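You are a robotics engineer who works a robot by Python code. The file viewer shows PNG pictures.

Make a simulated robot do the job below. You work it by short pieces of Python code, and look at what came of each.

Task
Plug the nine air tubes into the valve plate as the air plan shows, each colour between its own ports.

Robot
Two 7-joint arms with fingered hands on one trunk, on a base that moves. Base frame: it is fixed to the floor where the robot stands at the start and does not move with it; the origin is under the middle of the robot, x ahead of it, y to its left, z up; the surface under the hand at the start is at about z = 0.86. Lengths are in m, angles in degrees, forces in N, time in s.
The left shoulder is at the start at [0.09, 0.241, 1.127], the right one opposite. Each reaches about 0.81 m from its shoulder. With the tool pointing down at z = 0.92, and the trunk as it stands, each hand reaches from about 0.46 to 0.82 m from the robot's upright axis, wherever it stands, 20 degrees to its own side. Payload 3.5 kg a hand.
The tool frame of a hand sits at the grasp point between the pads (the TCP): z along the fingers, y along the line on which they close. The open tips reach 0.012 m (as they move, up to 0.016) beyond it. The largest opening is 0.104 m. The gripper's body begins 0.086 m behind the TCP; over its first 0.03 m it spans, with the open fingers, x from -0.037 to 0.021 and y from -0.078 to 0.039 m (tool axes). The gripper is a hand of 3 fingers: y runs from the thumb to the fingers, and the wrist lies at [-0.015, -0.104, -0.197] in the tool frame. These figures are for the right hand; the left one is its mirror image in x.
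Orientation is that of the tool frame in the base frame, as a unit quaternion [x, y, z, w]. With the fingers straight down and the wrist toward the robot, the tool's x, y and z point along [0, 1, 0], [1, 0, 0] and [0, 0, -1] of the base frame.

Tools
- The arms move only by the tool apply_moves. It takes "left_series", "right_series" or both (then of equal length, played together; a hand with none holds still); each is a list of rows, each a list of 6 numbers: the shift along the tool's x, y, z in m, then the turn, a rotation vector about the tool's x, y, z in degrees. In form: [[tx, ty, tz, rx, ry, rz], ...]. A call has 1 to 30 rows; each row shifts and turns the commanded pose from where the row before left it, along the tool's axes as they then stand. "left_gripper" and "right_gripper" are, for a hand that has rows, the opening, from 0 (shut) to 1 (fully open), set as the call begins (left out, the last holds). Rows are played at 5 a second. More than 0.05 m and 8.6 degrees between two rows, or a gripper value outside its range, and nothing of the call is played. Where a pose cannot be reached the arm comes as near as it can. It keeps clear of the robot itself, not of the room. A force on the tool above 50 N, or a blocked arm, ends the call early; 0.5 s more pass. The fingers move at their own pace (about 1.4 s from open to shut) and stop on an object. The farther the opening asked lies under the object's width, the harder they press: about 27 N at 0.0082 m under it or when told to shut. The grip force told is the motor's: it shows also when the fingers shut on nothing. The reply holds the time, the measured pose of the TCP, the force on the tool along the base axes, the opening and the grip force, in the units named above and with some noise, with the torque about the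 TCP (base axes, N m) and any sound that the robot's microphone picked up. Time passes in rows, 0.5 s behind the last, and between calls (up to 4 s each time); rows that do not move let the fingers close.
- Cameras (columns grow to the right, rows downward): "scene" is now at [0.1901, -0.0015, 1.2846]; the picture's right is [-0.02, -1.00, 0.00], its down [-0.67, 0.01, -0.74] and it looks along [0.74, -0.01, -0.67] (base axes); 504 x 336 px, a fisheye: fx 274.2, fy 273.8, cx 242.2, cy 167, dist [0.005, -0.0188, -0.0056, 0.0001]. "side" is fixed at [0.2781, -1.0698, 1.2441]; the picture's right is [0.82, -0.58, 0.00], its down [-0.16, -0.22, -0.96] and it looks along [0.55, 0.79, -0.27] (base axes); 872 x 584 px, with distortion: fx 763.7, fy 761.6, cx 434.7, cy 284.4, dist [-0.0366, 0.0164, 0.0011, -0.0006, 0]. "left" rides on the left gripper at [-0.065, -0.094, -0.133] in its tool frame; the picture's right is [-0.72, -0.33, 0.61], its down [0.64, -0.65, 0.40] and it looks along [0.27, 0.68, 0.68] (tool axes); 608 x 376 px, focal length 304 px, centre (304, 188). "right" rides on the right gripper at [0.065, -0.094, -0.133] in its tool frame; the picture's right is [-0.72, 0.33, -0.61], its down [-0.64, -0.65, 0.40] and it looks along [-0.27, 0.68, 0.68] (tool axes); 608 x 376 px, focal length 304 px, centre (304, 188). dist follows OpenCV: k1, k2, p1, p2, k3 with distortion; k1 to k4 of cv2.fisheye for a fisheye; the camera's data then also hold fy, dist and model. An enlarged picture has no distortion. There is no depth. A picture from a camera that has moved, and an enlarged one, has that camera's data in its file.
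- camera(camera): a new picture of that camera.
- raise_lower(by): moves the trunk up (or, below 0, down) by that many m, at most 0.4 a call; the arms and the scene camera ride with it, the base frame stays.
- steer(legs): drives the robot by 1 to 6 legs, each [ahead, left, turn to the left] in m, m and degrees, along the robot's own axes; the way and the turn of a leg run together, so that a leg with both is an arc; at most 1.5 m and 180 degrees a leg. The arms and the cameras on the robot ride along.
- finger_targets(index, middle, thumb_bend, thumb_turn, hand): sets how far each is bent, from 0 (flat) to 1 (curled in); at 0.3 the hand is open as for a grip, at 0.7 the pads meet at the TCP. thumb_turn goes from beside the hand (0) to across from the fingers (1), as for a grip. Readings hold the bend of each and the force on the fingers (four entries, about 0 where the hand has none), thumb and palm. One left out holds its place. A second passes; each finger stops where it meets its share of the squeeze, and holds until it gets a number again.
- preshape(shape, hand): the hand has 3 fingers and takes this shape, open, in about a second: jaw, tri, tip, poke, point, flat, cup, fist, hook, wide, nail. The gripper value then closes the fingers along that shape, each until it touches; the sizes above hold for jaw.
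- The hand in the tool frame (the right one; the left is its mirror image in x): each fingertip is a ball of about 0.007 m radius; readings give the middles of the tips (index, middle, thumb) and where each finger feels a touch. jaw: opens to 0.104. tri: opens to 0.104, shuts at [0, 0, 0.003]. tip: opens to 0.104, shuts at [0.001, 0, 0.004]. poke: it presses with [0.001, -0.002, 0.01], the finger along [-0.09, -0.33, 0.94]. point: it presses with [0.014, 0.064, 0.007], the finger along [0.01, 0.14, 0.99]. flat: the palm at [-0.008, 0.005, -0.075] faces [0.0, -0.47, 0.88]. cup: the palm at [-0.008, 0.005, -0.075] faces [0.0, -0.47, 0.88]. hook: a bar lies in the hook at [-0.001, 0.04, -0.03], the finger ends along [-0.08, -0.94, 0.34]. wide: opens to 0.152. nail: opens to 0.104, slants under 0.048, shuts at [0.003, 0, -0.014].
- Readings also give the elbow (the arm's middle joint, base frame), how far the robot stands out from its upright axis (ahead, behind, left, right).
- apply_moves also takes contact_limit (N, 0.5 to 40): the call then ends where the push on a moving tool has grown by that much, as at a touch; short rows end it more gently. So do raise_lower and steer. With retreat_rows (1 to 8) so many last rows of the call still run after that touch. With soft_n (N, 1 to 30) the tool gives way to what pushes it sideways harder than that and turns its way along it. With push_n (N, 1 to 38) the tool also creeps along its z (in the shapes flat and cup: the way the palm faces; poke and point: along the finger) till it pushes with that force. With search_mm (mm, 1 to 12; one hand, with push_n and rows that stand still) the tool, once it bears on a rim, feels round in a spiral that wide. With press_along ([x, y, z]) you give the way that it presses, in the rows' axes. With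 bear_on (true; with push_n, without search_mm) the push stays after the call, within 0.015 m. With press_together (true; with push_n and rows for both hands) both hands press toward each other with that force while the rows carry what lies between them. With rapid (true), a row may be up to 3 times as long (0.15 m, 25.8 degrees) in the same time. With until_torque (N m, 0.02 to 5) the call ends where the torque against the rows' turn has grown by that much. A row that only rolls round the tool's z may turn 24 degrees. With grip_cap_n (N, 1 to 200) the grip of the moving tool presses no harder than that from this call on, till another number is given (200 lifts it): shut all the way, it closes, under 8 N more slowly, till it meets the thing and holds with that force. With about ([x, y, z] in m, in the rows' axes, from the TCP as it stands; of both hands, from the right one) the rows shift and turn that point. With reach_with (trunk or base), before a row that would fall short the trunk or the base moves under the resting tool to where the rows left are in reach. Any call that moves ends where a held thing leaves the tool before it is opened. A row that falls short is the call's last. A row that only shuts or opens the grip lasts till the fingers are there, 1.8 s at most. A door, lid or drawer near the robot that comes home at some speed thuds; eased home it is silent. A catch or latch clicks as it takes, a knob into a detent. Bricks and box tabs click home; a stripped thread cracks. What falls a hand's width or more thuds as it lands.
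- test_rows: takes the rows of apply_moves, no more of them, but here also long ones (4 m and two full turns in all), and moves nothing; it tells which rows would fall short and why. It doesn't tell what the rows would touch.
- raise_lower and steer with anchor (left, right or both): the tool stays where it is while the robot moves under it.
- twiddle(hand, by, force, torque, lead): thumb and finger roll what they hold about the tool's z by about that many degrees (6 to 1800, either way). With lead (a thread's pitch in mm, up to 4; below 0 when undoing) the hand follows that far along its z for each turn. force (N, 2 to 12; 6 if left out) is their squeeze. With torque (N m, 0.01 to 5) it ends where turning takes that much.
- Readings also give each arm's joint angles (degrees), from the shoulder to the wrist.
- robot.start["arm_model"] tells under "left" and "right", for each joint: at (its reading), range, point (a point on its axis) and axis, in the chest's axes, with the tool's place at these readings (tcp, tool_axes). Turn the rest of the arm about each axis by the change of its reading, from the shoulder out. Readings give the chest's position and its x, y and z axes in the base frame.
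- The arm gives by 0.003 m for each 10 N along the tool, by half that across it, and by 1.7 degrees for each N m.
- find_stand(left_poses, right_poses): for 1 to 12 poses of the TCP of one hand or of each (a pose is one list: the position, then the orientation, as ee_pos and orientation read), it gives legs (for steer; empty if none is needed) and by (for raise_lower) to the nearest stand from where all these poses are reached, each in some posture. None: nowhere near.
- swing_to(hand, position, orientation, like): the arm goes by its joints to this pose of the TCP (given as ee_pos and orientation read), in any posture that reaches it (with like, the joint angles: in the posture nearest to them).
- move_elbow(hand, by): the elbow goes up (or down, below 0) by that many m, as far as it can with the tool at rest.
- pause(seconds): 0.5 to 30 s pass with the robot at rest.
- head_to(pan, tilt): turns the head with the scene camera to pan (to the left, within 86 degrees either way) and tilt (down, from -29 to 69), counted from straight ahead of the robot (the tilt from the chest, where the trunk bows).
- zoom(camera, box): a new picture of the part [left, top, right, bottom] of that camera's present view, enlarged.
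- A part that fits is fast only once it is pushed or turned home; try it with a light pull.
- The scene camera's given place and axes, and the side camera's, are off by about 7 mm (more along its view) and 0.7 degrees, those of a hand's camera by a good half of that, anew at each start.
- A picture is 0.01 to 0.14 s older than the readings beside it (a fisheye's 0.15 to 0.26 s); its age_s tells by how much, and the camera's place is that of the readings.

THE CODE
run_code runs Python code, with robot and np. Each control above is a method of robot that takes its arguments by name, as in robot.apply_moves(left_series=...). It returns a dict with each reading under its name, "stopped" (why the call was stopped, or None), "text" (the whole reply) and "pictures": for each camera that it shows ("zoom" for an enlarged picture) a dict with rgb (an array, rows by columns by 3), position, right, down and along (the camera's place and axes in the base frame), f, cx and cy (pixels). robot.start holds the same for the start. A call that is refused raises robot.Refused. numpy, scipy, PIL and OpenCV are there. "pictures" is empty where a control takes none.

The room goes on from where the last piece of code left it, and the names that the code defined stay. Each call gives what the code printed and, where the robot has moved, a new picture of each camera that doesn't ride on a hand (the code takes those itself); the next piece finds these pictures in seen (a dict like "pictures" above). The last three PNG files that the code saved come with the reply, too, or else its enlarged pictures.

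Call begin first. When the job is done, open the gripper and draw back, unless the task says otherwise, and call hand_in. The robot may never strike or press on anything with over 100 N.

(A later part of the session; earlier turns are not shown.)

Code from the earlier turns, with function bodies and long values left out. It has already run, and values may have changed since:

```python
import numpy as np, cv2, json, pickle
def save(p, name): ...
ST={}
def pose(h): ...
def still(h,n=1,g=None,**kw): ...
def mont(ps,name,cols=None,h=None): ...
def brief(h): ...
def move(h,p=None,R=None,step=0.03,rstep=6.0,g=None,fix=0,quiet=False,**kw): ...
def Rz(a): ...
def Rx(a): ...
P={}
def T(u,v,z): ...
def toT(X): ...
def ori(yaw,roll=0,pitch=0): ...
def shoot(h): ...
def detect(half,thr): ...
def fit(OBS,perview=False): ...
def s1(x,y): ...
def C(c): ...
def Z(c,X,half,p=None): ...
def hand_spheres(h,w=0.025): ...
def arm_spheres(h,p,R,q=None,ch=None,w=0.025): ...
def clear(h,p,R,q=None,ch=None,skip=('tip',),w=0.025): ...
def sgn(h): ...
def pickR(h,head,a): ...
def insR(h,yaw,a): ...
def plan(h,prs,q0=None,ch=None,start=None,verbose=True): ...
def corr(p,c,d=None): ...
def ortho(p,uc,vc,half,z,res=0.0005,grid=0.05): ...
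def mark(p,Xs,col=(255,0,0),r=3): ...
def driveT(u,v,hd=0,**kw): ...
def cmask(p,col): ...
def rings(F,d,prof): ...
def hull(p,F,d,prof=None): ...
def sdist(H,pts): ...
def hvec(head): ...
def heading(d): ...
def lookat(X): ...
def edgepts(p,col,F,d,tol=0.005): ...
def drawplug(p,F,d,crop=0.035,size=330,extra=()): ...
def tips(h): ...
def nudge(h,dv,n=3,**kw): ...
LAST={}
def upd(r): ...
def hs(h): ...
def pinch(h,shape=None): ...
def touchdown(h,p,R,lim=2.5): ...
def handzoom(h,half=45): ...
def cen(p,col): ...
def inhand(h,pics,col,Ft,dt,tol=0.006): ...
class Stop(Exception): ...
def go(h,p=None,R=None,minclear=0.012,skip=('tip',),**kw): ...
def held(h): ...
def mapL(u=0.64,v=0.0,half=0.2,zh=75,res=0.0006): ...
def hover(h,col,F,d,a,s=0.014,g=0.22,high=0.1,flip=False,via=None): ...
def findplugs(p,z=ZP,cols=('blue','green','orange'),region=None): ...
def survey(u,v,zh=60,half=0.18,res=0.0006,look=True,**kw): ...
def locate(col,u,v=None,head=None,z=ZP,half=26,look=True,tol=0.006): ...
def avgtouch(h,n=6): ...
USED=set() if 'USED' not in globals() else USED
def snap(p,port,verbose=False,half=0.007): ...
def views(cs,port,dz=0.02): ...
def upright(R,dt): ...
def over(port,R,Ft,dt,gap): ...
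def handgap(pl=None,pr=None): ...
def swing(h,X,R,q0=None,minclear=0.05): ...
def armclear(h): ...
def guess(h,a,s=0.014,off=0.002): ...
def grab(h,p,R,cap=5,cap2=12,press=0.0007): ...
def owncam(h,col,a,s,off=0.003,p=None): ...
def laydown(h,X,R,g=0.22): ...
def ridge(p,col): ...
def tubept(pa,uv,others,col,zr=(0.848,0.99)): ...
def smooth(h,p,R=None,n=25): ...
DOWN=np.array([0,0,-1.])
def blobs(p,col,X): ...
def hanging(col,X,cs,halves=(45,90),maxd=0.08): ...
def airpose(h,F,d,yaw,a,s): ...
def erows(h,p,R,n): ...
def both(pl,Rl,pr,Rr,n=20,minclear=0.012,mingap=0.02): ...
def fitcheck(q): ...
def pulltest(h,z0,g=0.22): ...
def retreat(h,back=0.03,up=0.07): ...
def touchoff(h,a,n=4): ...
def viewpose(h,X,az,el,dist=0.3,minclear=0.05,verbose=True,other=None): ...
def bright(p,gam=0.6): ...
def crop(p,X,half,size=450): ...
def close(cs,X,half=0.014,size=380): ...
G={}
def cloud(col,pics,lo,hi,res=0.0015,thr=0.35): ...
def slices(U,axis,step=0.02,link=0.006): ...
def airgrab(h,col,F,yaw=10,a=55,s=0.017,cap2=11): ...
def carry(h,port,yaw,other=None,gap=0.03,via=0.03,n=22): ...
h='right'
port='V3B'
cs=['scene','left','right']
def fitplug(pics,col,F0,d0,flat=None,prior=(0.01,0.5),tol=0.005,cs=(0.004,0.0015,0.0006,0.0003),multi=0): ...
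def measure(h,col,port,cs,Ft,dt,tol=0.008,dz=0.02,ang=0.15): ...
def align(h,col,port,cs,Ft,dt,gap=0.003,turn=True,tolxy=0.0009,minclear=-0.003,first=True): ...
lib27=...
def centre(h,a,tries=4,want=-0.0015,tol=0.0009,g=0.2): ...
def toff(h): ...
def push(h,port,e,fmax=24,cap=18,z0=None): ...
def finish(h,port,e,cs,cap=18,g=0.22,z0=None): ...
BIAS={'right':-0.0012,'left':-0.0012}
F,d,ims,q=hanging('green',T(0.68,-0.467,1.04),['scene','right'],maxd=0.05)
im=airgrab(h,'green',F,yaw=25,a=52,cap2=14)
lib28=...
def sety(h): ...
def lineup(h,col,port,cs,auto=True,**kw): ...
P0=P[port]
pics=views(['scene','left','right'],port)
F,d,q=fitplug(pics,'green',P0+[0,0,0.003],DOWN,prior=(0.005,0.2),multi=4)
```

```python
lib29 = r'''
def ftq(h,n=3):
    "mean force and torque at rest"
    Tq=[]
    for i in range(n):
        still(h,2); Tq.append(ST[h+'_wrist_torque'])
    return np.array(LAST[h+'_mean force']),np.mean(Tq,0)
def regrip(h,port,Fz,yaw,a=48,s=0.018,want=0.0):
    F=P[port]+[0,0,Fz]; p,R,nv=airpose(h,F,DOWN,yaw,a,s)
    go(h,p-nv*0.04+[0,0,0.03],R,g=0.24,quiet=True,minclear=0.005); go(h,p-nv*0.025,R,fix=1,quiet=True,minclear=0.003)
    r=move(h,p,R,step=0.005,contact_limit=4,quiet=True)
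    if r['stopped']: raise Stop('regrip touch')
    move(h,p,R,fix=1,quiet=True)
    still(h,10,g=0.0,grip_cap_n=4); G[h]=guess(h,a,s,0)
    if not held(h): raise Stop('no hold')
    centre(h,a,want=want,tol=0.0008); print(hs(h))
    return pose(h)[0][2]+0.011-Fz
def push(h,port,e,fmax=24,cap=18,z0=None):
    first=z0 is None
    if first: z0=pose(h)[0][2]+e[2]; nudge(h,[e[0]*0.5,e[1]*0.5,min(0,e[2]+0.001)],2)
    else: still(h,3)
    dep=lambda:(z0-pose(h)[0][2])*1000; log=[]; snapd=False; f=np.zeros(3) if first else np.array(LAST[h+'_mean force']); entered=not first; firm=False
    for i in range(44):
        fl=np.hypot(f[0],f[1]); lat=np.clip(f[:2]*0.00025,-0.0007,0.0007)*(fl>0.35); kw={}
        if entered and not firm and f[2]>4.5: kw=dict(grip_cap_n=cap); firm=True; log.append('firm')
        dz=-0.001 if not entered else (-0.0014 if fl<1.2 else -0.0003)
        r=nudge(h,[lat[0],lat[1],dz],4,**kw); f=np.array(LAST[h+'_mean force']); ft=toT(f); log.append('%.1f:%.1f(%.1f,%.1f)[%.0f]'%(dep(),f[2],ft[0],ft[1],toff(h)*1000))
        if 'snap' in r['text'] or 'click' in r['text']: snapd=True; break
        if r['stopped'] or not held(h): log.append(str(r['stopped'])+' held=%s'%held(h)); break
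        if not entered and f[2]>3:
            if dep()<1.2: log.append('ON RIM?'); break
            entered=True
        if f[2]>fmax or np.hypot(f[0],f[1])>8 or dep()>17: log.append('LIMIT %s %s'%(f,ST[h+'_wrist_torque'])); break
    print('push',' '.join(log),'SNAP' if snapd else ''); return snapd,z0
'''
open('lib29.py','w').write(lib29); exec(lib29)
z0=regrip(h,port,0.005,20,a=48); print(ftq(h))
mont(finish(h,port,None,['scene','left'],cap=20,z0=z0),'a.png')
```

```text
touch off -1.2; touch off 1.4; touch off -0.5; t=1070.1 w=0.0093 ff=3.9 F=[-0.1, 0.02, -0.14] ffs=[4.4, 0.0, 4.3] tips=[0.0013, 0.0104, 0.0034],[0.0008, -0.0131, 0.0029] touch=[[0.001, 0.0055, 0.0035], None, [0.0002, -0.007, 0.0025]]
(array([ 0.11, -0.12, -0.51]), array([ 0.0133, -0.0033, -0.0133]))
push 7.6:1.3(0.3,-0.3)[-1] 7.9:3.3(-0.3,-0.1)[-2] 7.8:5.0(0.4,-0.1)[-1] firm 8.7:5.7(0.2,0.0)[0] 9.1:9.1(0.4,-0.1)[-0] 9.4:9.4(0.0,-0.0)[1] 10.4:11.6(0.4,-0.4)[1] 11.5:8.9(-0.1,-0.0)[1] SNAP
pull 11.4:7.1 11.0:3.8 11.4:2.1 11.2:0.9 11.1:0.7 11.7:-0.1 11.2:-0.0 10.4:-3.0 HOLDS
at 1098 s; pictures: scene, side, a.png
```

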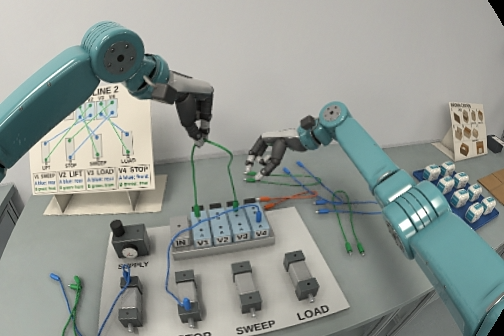

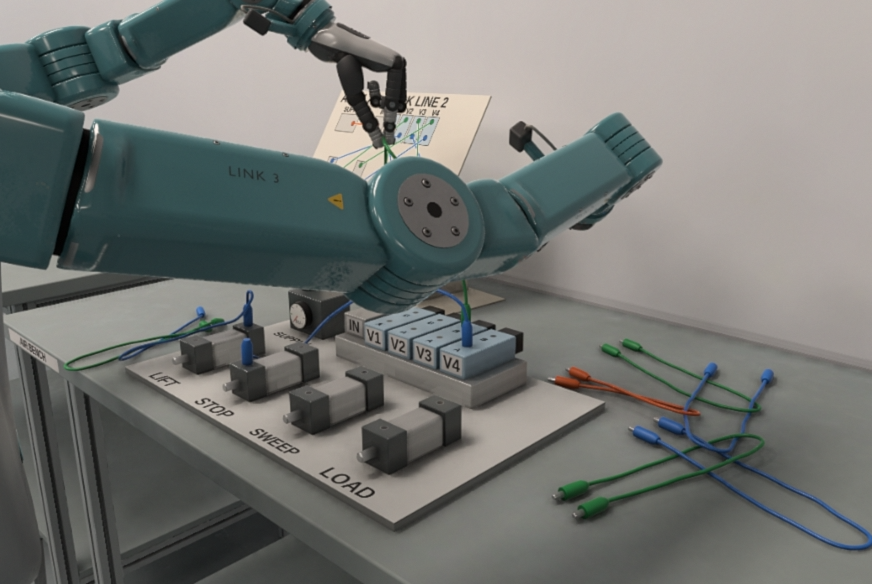

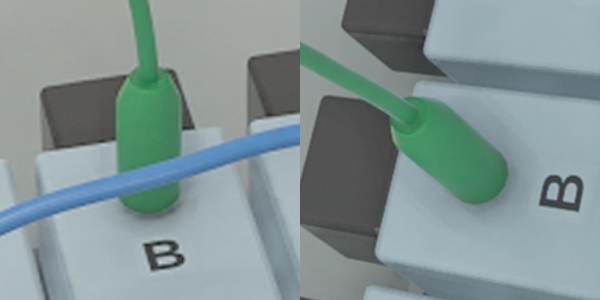

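```python
import re, glob, ast
defs={}
files=sorted(glob.glob('lib*.py'),key=lambda s:int(re.findall(r'\d+',s)[0]))
for f in files:
    src=open(f).read()
    try:
        t=ast.parse(src)
    except Exception as e:
        print(f,e); continue
    for nd in t.body:
        if isinstance(nd,ast.FunctionDef):
            defs[nd.name]=(f,ast.get_source_segment(src,nd))
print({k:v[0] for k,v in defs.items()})
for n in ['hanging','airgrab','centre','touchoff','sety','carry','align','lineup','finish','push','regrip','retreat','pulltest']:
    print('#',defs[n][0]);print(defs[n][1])
```

```text
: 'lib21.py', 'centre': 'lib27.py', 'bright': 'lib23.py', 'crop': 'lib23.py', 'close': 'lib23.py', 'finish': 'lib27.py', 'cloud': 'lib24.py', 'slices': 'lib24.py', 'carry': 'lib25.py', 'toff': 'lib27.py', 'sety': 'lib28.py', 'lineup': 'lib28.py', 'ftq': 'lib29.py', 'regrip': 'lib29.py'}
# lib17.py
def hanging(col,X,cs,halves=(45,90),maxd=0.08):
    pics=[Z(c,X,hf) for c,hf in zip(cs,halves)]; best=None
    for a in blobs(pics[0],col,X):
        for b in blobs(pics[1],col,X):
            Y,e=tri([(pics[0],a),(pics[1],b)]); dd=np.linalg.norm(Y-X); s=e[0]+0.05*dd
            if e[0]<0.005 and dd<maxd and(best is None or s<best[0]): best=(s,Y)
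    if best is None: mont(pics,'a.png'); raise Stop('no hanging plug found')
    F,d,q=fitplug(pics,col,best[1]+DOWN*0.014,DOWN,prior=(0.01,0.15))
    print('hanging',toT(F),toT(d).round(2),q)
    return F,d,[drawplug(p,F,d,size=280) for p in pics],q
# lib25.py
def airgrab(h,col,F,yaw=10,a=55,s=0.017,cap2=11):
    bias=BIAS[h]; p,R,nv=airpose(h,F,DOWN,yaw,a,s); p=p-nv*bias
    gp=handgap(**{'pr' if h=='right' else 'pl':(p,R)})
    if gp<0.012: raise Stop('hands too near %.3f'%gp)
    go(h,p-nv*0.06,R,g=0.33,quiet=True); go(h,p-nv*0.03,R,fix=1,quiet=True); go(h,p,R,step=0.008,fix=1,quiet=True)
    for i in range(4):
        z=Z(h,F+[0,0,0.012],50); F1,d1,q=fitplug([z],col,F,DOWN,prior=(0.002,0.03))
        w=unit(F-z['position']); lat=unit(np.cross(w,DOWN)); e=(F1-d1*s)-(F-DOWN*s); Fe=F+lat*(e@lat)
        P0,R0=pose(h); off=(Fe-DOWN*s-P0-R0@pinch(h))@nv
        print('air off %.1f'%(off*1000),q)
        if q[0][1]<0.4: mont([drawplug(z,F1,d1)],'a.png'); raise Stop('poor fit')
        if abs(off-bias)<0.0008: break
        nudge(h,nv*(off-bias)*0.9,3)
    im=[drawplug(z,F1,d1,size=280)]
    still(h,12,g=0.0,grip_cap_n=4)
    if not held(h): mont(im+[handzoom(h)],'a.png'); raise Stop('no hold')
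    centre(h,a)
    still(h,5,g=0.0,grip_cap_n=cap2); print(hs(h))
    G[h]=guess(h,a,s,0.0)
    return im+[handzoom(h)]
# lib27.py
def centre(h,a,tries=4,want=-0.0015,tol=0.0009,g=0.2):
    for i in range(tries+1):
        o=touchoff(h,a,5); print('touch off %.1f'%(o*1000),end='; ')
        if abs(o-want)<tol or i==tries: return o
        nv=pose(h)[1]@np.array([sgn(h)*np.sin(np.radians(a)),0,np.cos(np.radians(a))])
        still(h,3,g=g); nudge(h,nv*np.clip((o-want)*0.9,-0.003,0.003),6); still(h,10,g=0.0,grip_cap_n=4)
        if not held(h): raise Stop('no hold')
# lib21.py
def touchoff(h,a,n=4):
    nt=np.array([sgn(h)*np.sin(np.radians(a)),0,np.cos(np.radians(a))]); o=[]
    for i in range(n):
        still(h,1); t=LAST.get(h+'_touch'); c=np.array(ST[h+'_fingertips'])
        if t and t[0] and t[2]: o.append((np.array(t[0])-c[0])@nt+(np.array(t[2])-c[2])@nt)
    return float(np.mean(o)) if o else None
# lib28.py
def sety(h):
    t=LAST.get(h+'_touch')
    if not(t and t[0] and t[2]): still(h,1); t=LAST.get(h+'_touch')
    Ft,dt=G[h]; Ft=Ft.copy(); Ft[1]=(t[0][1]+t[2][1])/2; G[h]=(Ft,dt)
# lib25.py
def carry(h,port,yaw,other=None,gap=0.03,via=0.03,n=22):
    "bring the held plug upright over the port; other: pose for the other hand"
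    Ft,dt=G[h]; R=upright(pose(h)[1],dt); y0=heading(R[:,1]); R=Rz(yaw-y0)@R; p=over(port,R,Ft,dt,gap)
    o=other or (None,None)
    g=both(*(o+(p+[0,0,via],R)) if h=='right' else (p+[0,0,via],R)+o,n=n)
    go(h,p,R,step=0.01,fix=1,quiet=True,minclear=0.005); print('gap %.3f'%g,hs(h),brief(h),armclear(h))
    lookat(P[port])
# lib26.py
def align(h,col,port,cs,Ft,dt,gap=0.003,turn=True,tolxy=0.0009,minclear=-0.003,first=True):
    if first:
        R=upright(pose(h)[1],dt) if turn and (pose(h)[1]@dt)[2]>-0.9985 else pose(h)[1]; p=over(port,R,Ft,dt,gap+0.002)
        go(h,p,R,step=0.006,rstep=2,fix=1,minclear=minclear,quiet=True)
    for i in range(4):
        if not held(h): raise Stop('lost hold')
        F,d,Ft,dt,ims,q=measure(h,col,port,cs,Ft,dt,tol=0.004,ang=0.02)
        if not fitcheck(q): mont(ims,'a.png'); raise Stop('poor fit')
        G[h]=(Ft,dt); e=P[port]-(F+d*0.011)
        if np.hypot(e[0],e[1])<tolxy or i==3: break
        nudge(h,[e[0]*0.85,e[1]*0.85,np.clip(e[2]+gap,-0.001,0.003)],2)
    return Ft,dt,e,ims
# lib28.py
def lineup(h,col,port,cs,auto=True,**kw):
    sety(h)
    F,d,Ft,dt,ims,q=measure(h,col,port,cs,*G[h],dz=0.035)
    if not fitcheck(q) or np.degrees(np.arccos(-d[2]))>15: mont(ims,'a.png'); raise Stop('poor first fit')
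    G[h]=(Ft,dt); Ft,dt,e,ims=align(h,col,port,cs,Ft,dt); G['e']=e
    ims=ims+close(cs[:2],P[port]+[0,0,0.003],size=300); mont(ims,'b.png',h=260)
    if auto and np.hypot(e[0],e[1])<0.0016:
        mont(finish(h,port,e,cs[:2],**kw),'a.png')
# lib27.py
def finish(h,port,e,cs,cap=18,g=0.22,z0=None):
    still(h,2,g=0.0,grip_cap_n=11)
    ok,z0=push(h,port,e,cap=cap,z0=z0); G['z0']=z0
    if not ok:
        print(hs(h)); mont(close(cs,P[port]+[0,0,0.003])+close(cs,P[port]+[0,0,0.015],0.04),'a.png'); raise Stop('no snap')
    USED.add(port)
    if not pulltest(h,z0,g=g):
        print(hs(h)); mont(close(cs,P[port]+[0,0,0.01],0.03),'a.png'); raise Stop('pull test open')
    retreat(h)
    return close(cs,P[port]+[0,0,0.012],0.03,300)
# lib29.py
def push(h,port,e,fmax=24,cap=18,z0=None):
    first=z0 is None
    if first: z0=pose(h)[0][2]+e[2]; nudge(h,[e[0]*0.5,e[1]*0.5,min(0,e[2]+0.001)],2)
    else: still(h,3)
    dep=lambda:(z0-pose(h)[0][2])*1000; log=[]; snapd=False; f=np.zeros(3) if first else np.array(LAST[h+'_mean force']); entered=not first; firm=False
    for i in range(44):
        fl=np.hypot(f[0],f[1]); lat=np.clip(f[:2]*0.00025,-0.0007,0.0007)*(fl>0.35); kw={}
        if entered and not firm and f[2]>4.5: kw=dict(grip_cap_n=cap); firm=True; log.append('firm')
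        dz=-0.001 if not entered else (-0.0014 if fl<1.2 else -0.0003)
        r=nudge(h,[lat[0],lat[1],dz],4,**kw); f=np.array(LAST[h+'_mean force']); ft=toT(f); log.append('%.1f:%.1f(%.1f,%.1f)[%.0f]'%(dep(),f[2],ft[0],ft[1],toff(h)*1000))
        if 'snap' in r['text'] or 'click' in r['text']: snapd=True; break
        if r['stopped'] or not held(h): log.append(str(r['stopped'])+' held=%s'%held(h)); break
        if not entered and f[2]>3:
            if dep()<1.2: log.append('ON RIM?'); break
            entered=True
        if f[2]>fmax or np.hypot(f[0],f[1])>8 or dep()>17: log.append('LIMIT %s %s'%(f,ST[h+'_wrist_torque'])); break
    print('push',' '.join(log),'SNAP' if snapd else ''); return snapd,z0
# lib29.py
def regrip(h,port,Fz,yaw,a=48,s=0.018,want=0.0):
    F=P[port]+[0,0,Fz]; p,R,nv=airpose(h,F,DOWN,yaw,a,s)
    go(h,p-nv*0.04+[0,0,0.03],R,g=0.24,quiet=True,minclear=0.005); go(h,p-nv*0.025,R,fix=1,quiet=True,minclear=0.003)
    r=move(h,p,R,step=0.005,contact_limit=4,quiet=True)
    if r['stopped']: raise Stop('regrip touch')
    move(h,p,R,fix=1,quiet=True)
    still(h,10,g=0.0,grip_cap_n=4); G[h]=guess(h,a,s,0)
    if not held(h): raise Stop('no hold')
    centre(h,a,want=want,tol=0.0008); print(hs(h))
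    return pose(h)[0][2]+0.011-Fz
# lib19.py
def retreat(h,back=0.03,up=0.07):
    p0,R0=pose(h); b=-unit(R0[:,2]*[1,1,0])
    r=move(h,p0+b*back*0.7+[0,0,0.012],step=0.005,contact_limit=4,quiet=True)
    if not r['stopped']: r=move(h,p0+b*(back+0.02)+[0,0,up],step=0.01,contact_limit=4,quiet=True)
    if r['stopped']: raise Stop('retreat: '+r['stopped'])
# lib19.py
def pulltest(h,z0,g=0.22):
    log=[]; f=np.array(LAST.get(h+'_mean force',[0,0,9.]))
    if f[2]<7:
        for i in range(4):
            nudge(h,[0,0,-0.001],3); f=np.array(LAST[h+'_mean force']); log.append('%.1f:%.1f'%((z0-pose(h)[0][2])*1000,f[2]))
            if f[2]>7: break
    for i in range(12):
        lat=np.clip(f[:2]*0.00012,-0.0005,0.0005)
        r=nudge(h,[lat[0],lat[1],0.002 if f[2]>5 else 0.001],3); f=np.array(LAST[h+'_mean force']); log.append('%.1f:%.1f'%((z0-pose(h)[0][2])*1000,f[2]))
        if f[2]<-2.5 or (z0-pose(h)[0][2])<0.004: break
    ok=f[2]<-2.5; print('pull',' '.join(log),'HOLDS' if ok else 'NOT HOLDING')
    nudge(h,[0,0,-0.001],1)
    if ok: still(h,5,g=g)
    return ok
at 1098 s; pictures: none, as the robot has not moved
```

```python
print(brief('left'),brief('right'))
ps=[C(c) for c in ['scene','side','left','right']]
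from PIL import Image
mont([p['rgb'] for p in ps[:2]],'a.png',h=500); mont([p['rgb'] for p in ps[2:]],'b.png',h=450)
```

```text
left p=[ 0.755  -0.2861  1.1604] z=[ 0.14 -0.1  -0.98] y=[ 0.81 -0.56  0.17] F=[-1.4, 0.2, 0.2] w=0.0 ff=10.0 q=[103.1, 13.9, -71.4, 76.8, 76.1, -66.0, 19.3] right p=[ 0.8608 -0.3883  1.0172] z=[-0.34  0.58 -0.74] y=[0.86 0.51 0.  ] F=[0.0, 0.0, 0.0] w=0.0239 ff=0.0 q=[76.8, 19.2, -30.4, 38.3, 82.0, -73.5, -5.1]
at 1098 s; pictures: a.png, b.png
```

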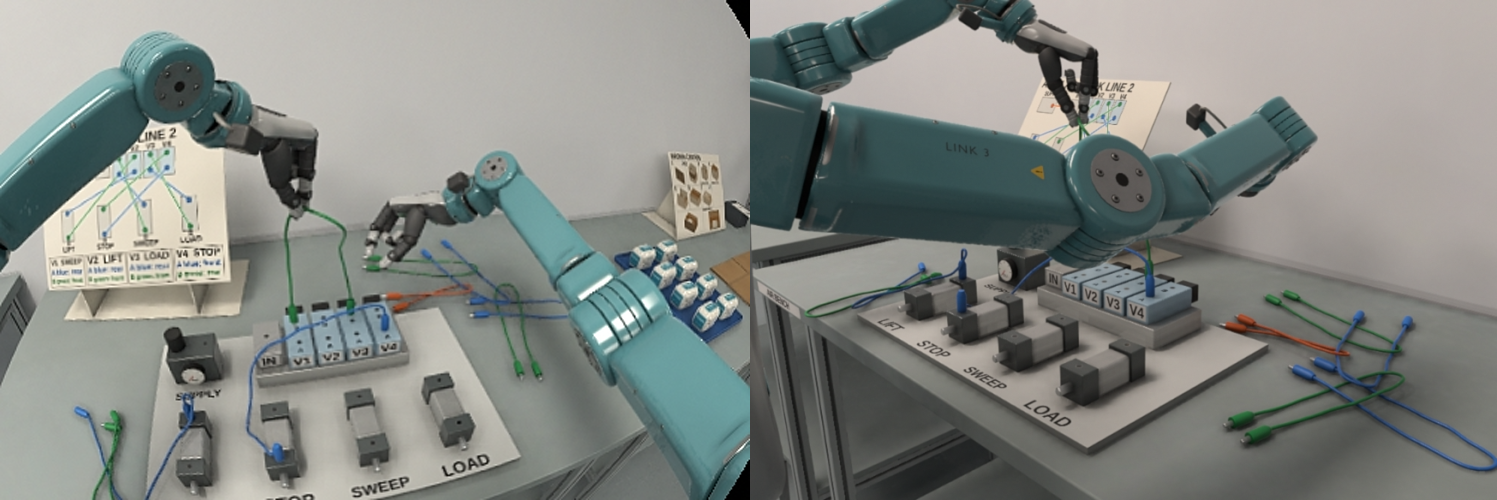

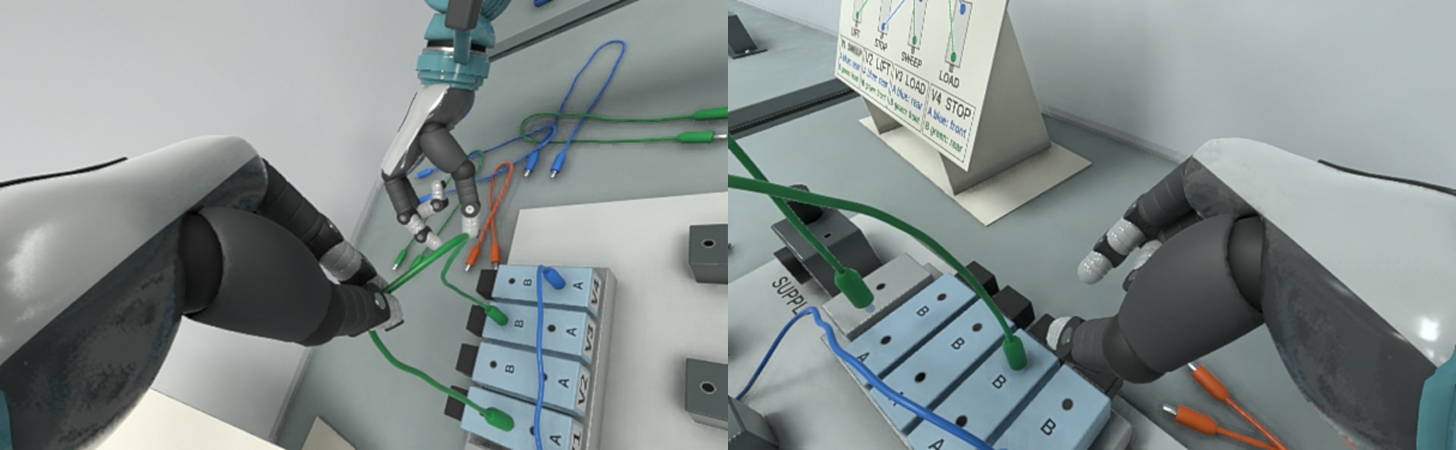

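```python
print(toT(pose('right')[0]),toT(pose('left')[0]))
go('right',T(0.62,-0.68,1.08),insR('right',30,50),quiet=True)
print(brief('right'))
smooth('left',T(0.685,-0.45,1.19),ori(-45,0,-10),n=10)
smooth('left',T(0.615,-0.52,1.155),ori(-50,0,-10),n=22)
print(brief('left'),handgap())
upd(robot.pause(seconds=10))
lookat(T(0.6,-0.5,0.98))
ps=[C(c) for c in ['scene','side','left','right']]
mont(ps[:2],'a.png',h=500); mont(ps[2:],'b.png',h=450)
```

```text
[ 0.7735 -0.5418  1.0172] [ 0.6885 -0.4217  1.1604]
right p=[ 0.7362 -0.5486  1.0797] z=[-0.41  0.49 -0.77] y=[0.76 0.65 0.  ] F=[-0.5, -0.3, 0.1] w=0.0239 ff=0.0 q=[61.1, 49.2, -20.6, 76.9, 100.4, -91.7, 1.2]
left p=[ 0.7019 -0.3964  1.1562] z=[ 0.14 -0.11 -0.98] y=[ 0.77 -0.62  0.18] F=[0.6, 0.3, 0.0] w=0.0 ff=9.4 q=[104.2, 3.2, -73.7, 81.8, 70.4, -66.5, 31.9] 0.133
at 1118 s; pictures: scene, side, a.png, b.png
```

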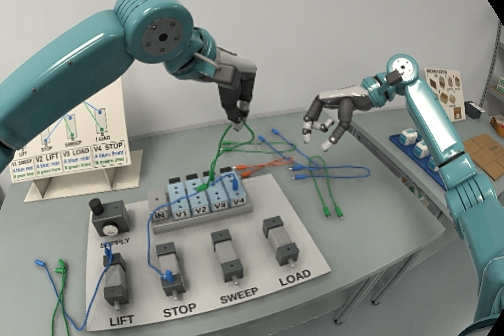

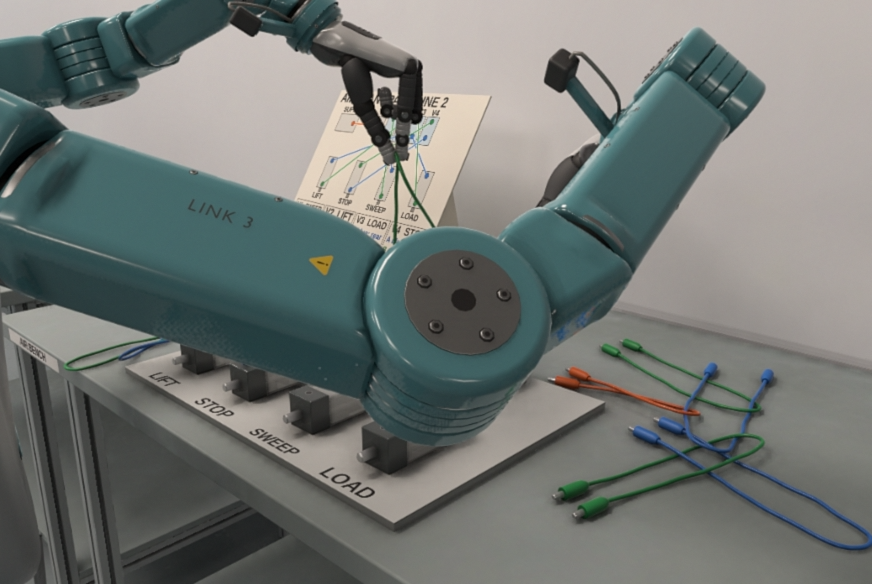

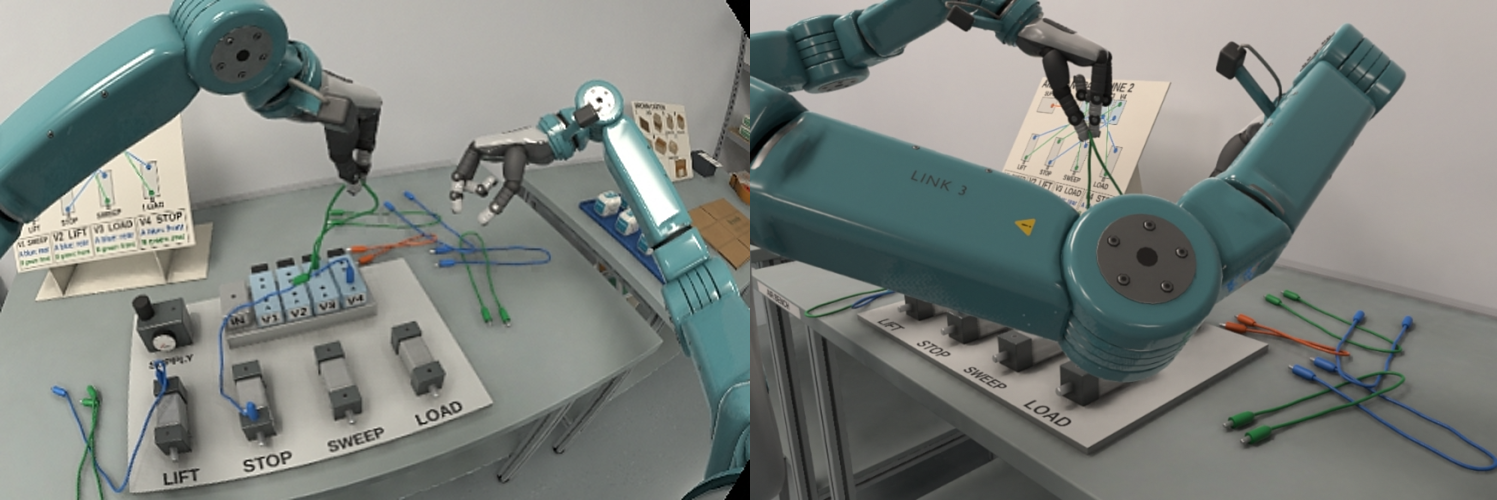

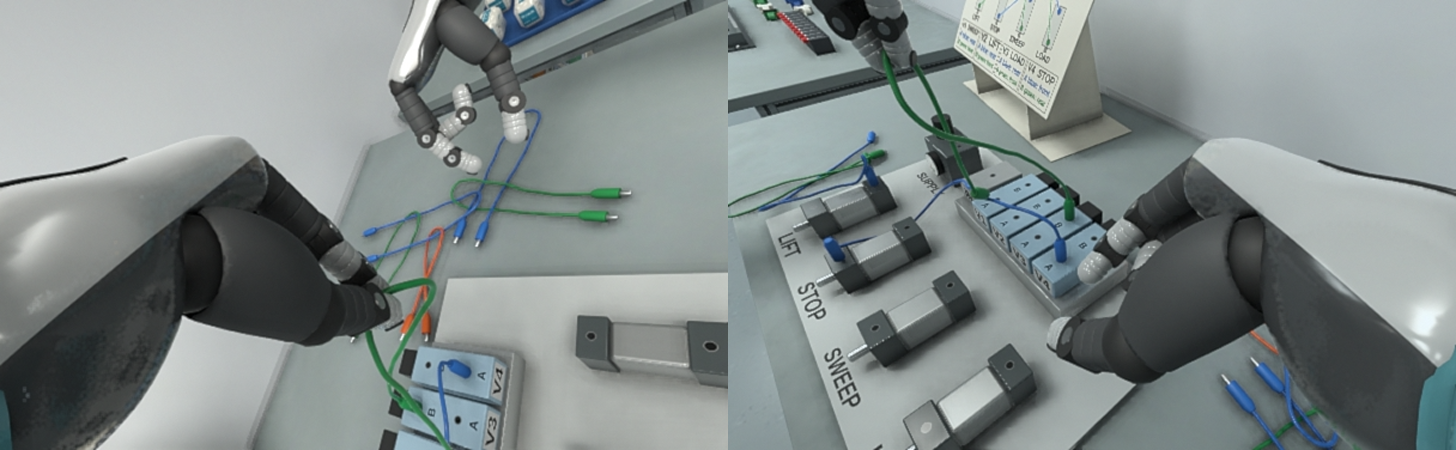

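```python
X=T(0.68,-0.46,0.98)
mont([Z('scene',X,40),Z('right',X,70),Z('left',X,70)],'a.png',h=450)
```

```text
at 1118 s; pictures: a.png
```

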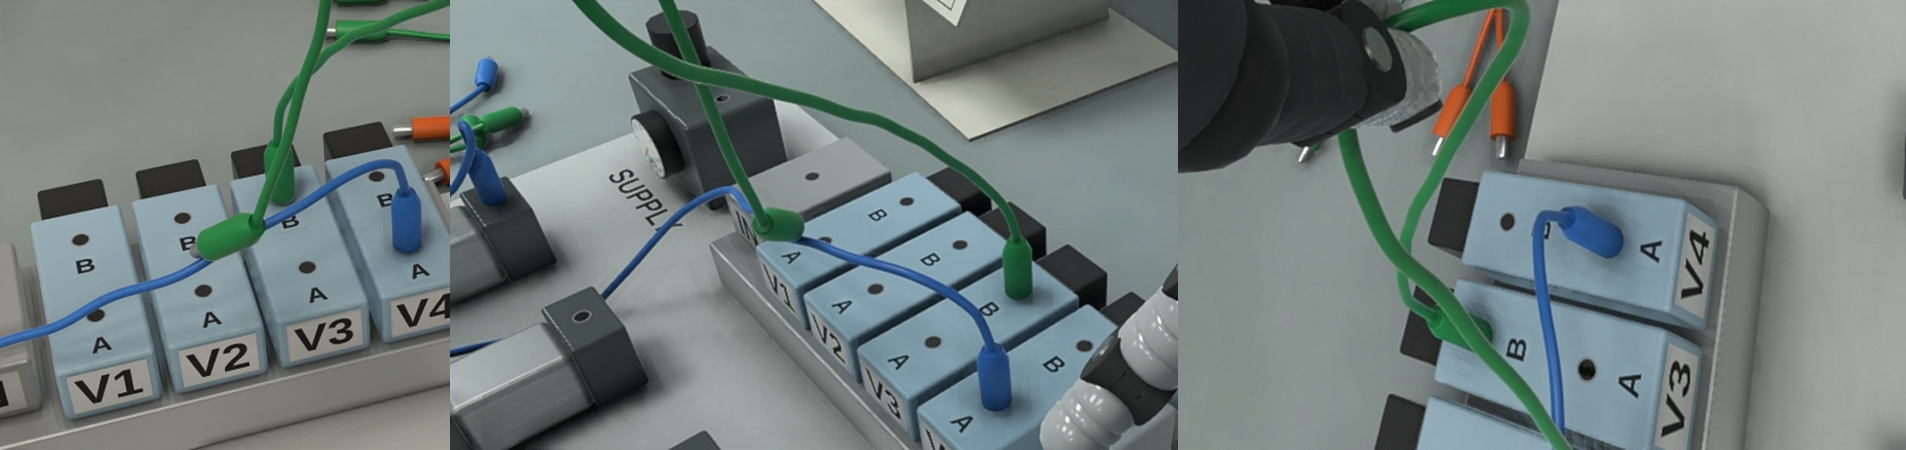

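```python
smooth('left',T(0.60,-0.525,1.18),ori(-50,0,-10),n=12)
upd(robot.pause(seconds=8)); print(brief('left'))
X=T(0.62,-0.49,1.0)
mont([Z('scene',X,60),Z('right',X,110),C('side')],'a.png',h=450)
```

```text
left p=[ 0.6881 -0.403   1.1784] z=[ 0.14 -0.1  -0.98] y=[ 0.76 -0.62  0.17] F=[3.3, 1.1, -5.9] w=0.0 ff=10.5 q=[106.5, 2.3, -72.1, 82.4, 71.8, -69.2, 33.0]
at 1128 s; pictures: scene, side, a.png
```

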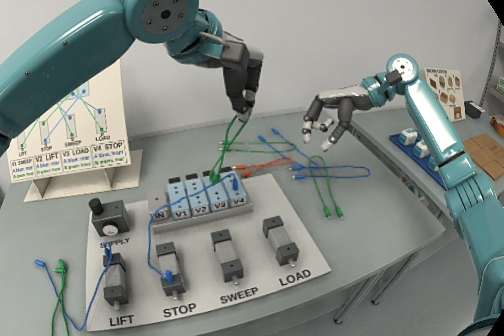

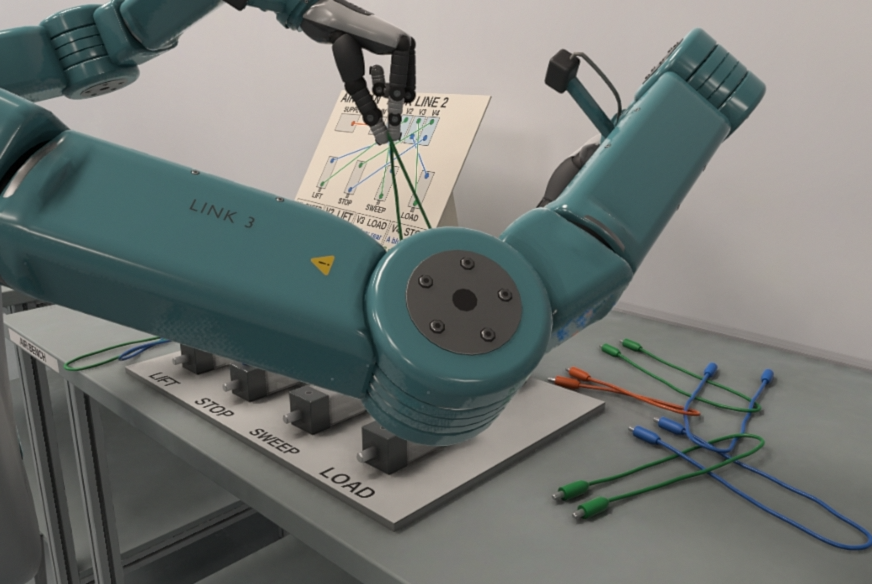

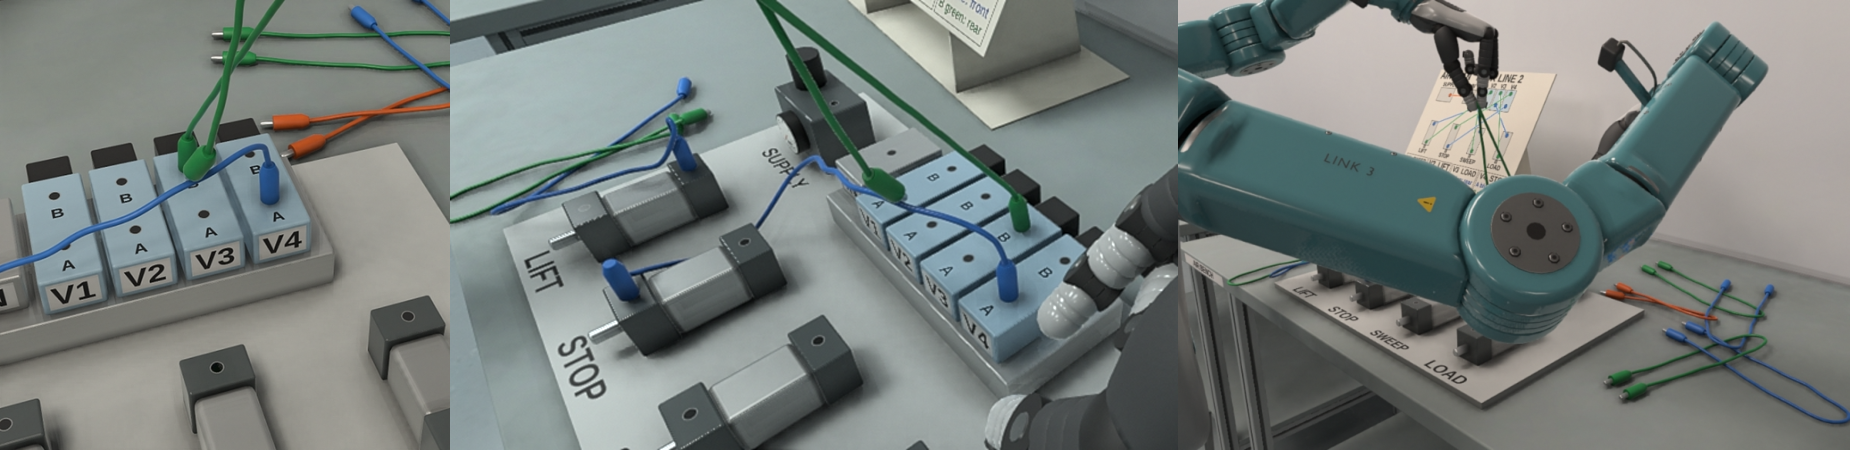

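```python
smooth('left',T(0.65,-0.52,1.185),ori(-50,0,-10),n=6); print(brief('left'))
smooth('left',T(0.69,-0.525,1.203),ori(-50,0,-10),n=8); print(brief('left'))
upd(robot.pause(seconds=3))
X=T(0.70,-0.49,1.0)
ims=[Z('scene',X,50),Z('right',X,90)]
smooth('left',T(0.665,-0.57,1.185),ori(-50,0,-10),n=15); print(brief('left'))
upd(robot.pause(seconds=8))
X=T(0.68,-0.53,1.0)
mont(ims+[Z('scene',X,50),Z('right',X,90)],'a.png',h=450)
```

```text
left p=[ 0.7341 -0.391   1.1858] z=[ 0.13 -0.11 -0.98] y=[ 0.76 -0.63  0.17] F=[0.1, 0.5, -0.3] w=0.0 ff=9.9 q=[106.3, -0.8, -70.2, 68.6, 74.8, -67.2, 21.1]
left p=[ 0.7766 -0.3867  1.2039] z=[ 0.14 -0.11 -0.98] y=[ 0.76 -0.63  0.17] F=[0.3, 0.7, 1.6] w=0.0 ff=9.8 q=[113.6, -6.8, -78.3, 48.4, 89.6, -61.2, 8.2]
left p=[ 0.7603 -0.4372  1.1852] z=[ 0.14 -0.11 -0.98] y=[ 0.77 -0.62  0.18] F=[0.2, 0.9, -0.8] w=0.0 ff=9.9 q=[113.9, -11.9, -83.6, 48.8, 89.1, -57.0, 15.4]
at 1147 s; pictures: scene, side
```

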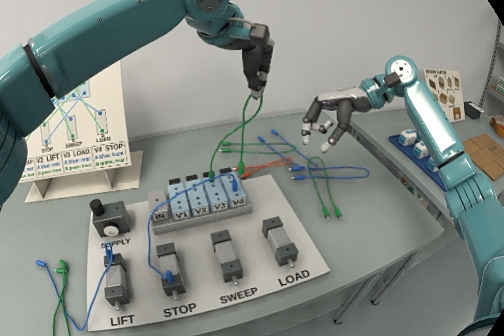

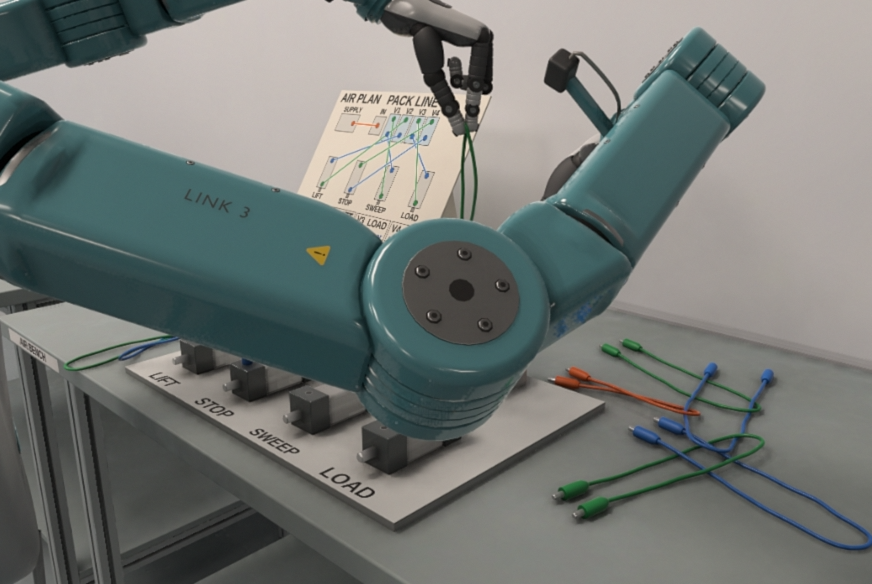

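```python
X=T(0.68,-0.56,0.985)
F,d,ims,q=hanging('green',X,['scene','right'],maxd=0.06)
mont(ims+[Z('scene',X,50),Z('right',X,90)],'b.png',h=400)
```

```text
hanging [ 0.6878 -0.5474  0.9859] [-0.02  0.01 -1.  ] [(176, 0.97), (125, 0.54)]
at 1147 s; pictures: b.png
```

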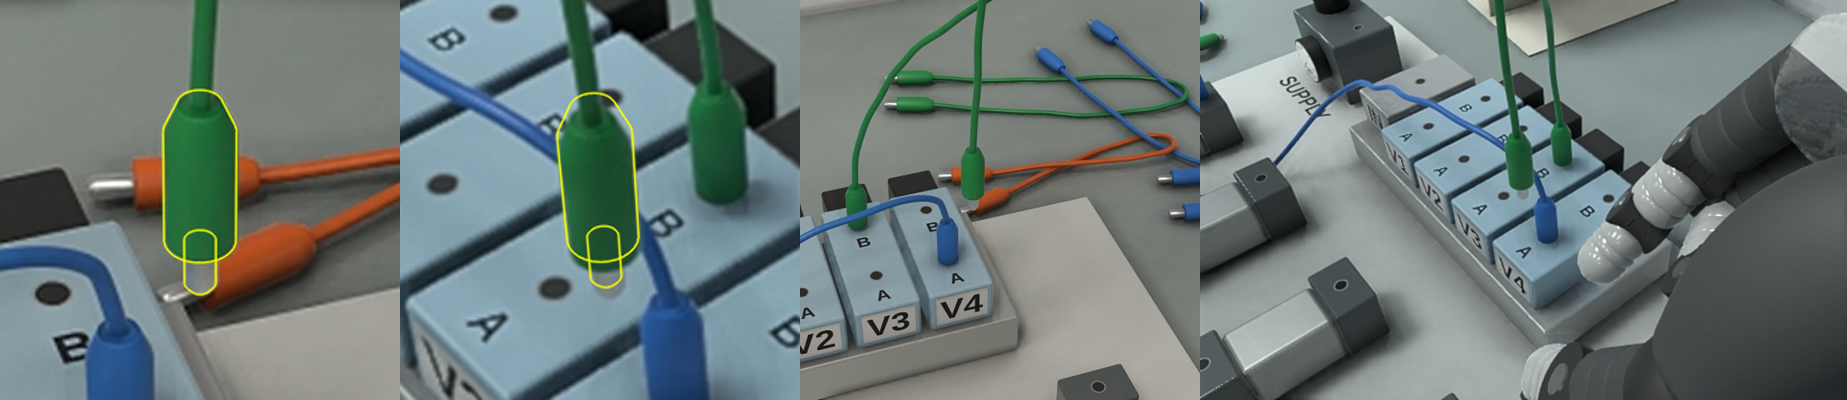

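```python
centre.__defaults__=(4,-0.0008,0.0008,0.2)
BIAS['right']=BIAS['left']=-0.0008
ims=airgrab('right','green',F,yaw=25,a=50,cap2=14)
mont(ims,'a.png',h=350); print(brief('right'),handgap())
```

```text
air off 2.6 [(260, 0.84)]
air off -2.5 [(260, 0.88)]
air off 0.6 [(260, 0.86)]
air off -2.4 [(260, 0.81)]
touch off 1.5; touch off -2.8; touch off -0.7; t=1176.7 w=0.0073 ff=14.2 F=[0.06, 0.1, 0.08] ffs=[13.1, 0.0, 12.4] tips=[0.0011, 0.0101, 0.0037],[0.0001, -0.0101, 0.0023] touch=[[0.0002, 0.0055, 0.0033], None, [-0.0017, -0.0061, 0.0021]]
right p=[ 0.778  -0.409   1.0045] z=[-0.38  0.52 -0.77] y=[ 0.81  0.58 -0.  ] F=[0.8, -0.9, 0.6] w=0.0073 ff=14.2 q=[60.9, 32.3, -30.2, 73.1, 85.4, -75.6, 7.2] 0.054
at 1177 s; pictures: scene, side, a.png
```

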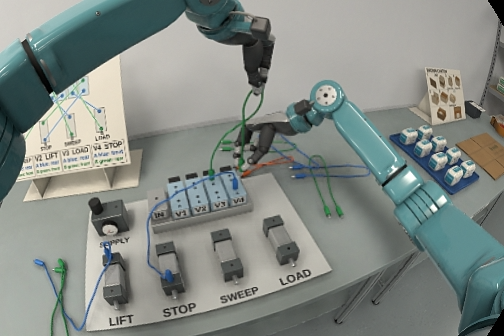

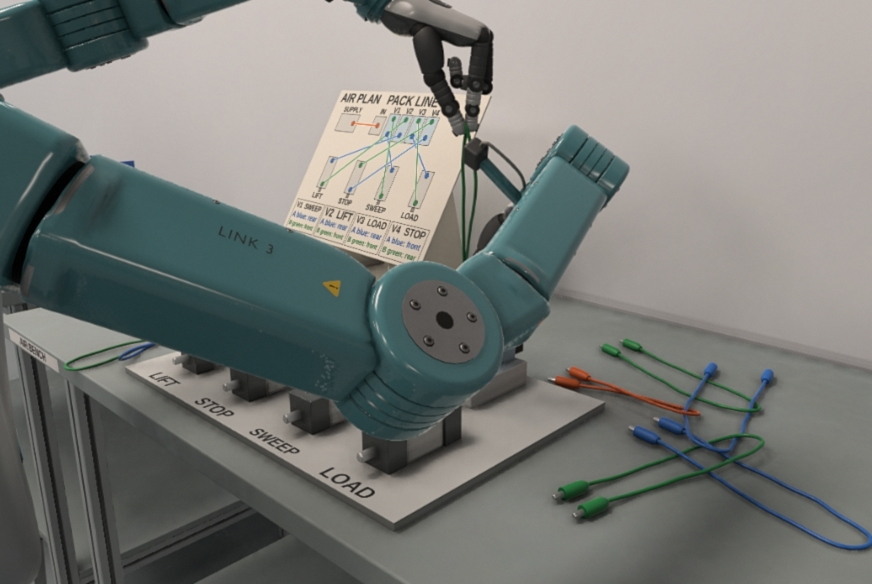

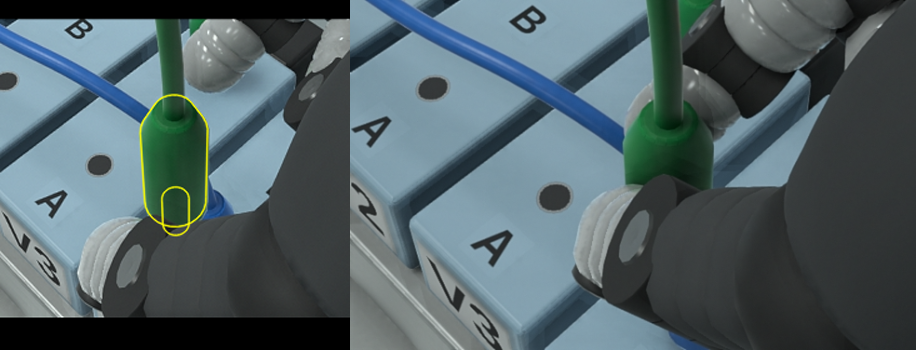

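```python
sety('right')
def carrygap(h,port,yaw,other,gap=0.03):
    Ft,dt=G[h]; R=upright(pose(h)[1],dt); R=Rz(yaw-heading(R[:,1]))@R; p=over(port,R,Ft,dt,gap)
    rear=p+R@(Ft-dt*0.03)
    return (handgap(other,(p,R)) if h=='right' else handgap((p,R),other)),round(float(np.linalg.norm(rear-other[0])),3)
o=(T(0.61,-0.57,1.10),ori(-50,0,-10))
print(carrygap('right','LOADf',40,o),carrygap('right','LOADf',40,o,0.06))
o2=(T(0.60,-0.55,1.10),ori(-50,-15,-10))
print(carrygap('right','LOADf',40,o2),carrygap('right','LOADf',40,o2,0.06))
```

```text
(0.061, 0.157) (0.04, 0.133)
(0.065, 0.156) (0.045, 0.132)
at 1177 s; pictures: none, as the robot has not moved
```

```python
carry('right','LOADf',40,o)
X=P['LOADf']+[0,0,0.03]
mont([Z('scene',X,40),Z('right',X,70),Z('left',X,70),C('left')],'a.png',h=380)
```

```text
gap 0.037 t=1182.9 w=0.0071 ff=13.5 F=[-0.1, 0.2, 0.1] ffs=[12.6, 0.1, 11.8] tips=[0.0011, 0.0101, 0.0037],[-0.0003, -0.011, 0.0027] touch=[[-0.0003, 0.0061, 0.0032], None, [-0.0009, -0.0062, 0.0017]] right p=[ 0.6259 -0.4887  0.9625] z=[-0.5   0.4  -0.77] y=[ 0.63  0.78 -0.01] F=[-0.1, 0.2, 0.1] w=0.0071 ff=13.5 q=[33.5, 51.8, -19.8, 101.9, 101.5, -77.2, -1.9] (0.1528, 'elbow', 'table')
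at 1185 s; pictures: scene, side
```

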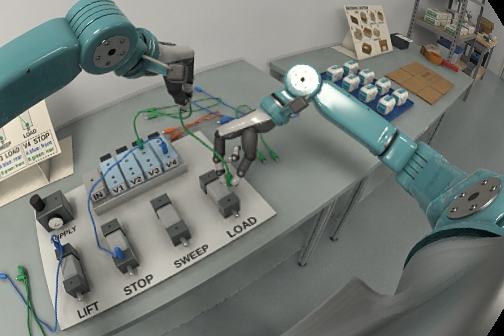

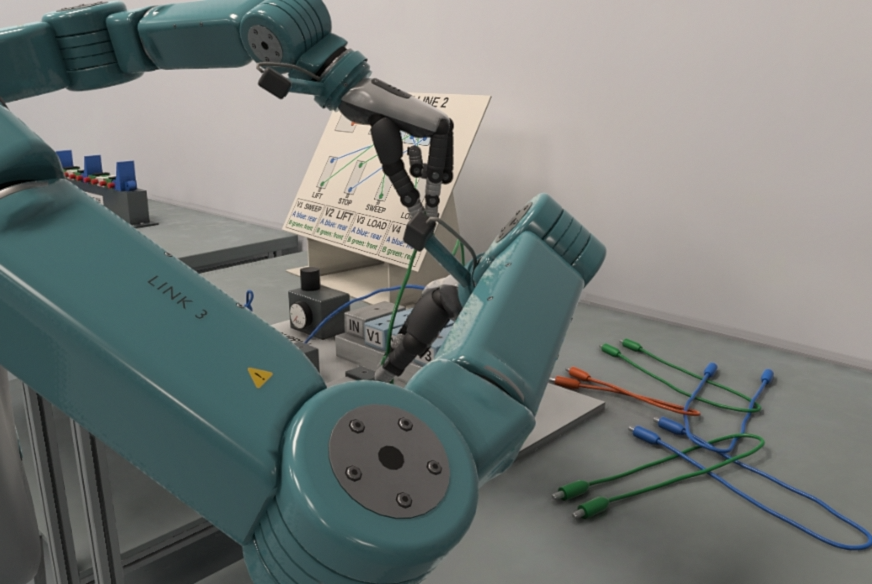

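```python
_save0=save
def save(im,name):
    im=np.asarray(im['rgb'] if isinstance(im,dict) else im).astype(np.uint8)
    if im.shape[1]>1880: im=cv2.resize(im,(1880,int(im.shape[0]*1880/im.shape[1])),interpolation=cv2.INTER_AREA)
    return _save0(im,name)
ims=[Z('scene',X,40),Z('right',X,70),Z('left',X,70)]
mont(ims,'b.png',h=380)
pv,Rv=viewpose('left',P['LOADf']+[0,0,0.015],110,26,0.30)
```

```text
view [ 0.5721 -0.4352  1.0053] [ 0.48 -0.33 -0.81] [ 53.  25. -58. 120.  33. -51.   3.] 24 (0.0907, 0.121)
at 1189 s; pictures: b.png
```

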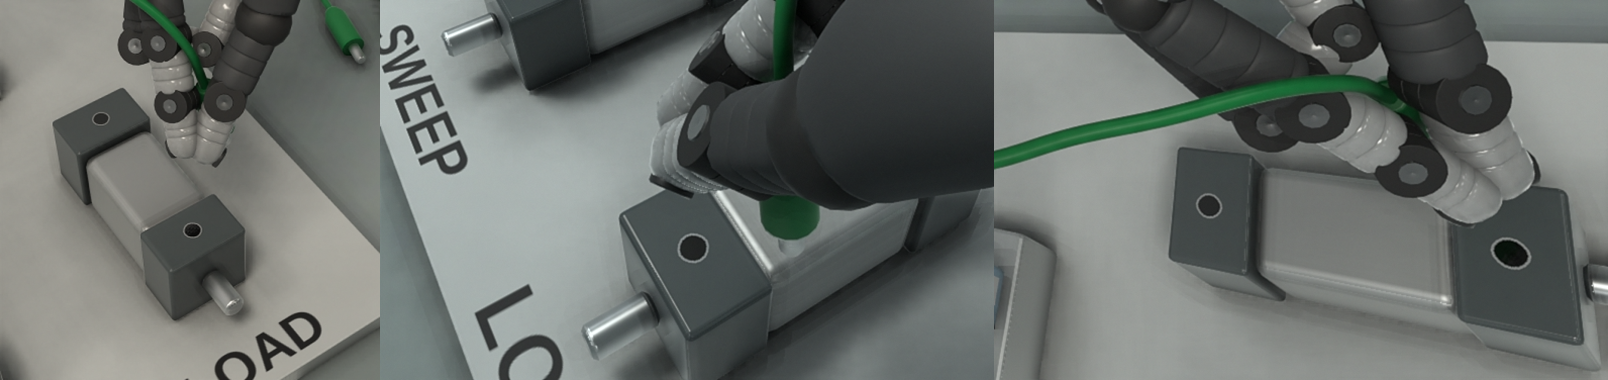

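```python
still('right',1); print(hs('right')); print(ST['right_fingertips'])
mont([Z('scene',X+[0,0,0.02],18),handzoom('right',80)],'a.png',h=450)
```

```text
t=1191.9 w=0.0001 ff=14.0 F=[-0.07, 0.39, 0.29] ffs=[0.0, 0.0, 0.1] tips=[0.002, 0.0028, 0.0041],[-0.0021, -0.0048, 0.0037] touch=None
[[0.002, 0.0028, 0.0041], [-0.0098, -0.0021, -0.0588], [-0.0021, -0.0048, 0.0037]]
at 1192 s; pictures: scene, side, a.png
```

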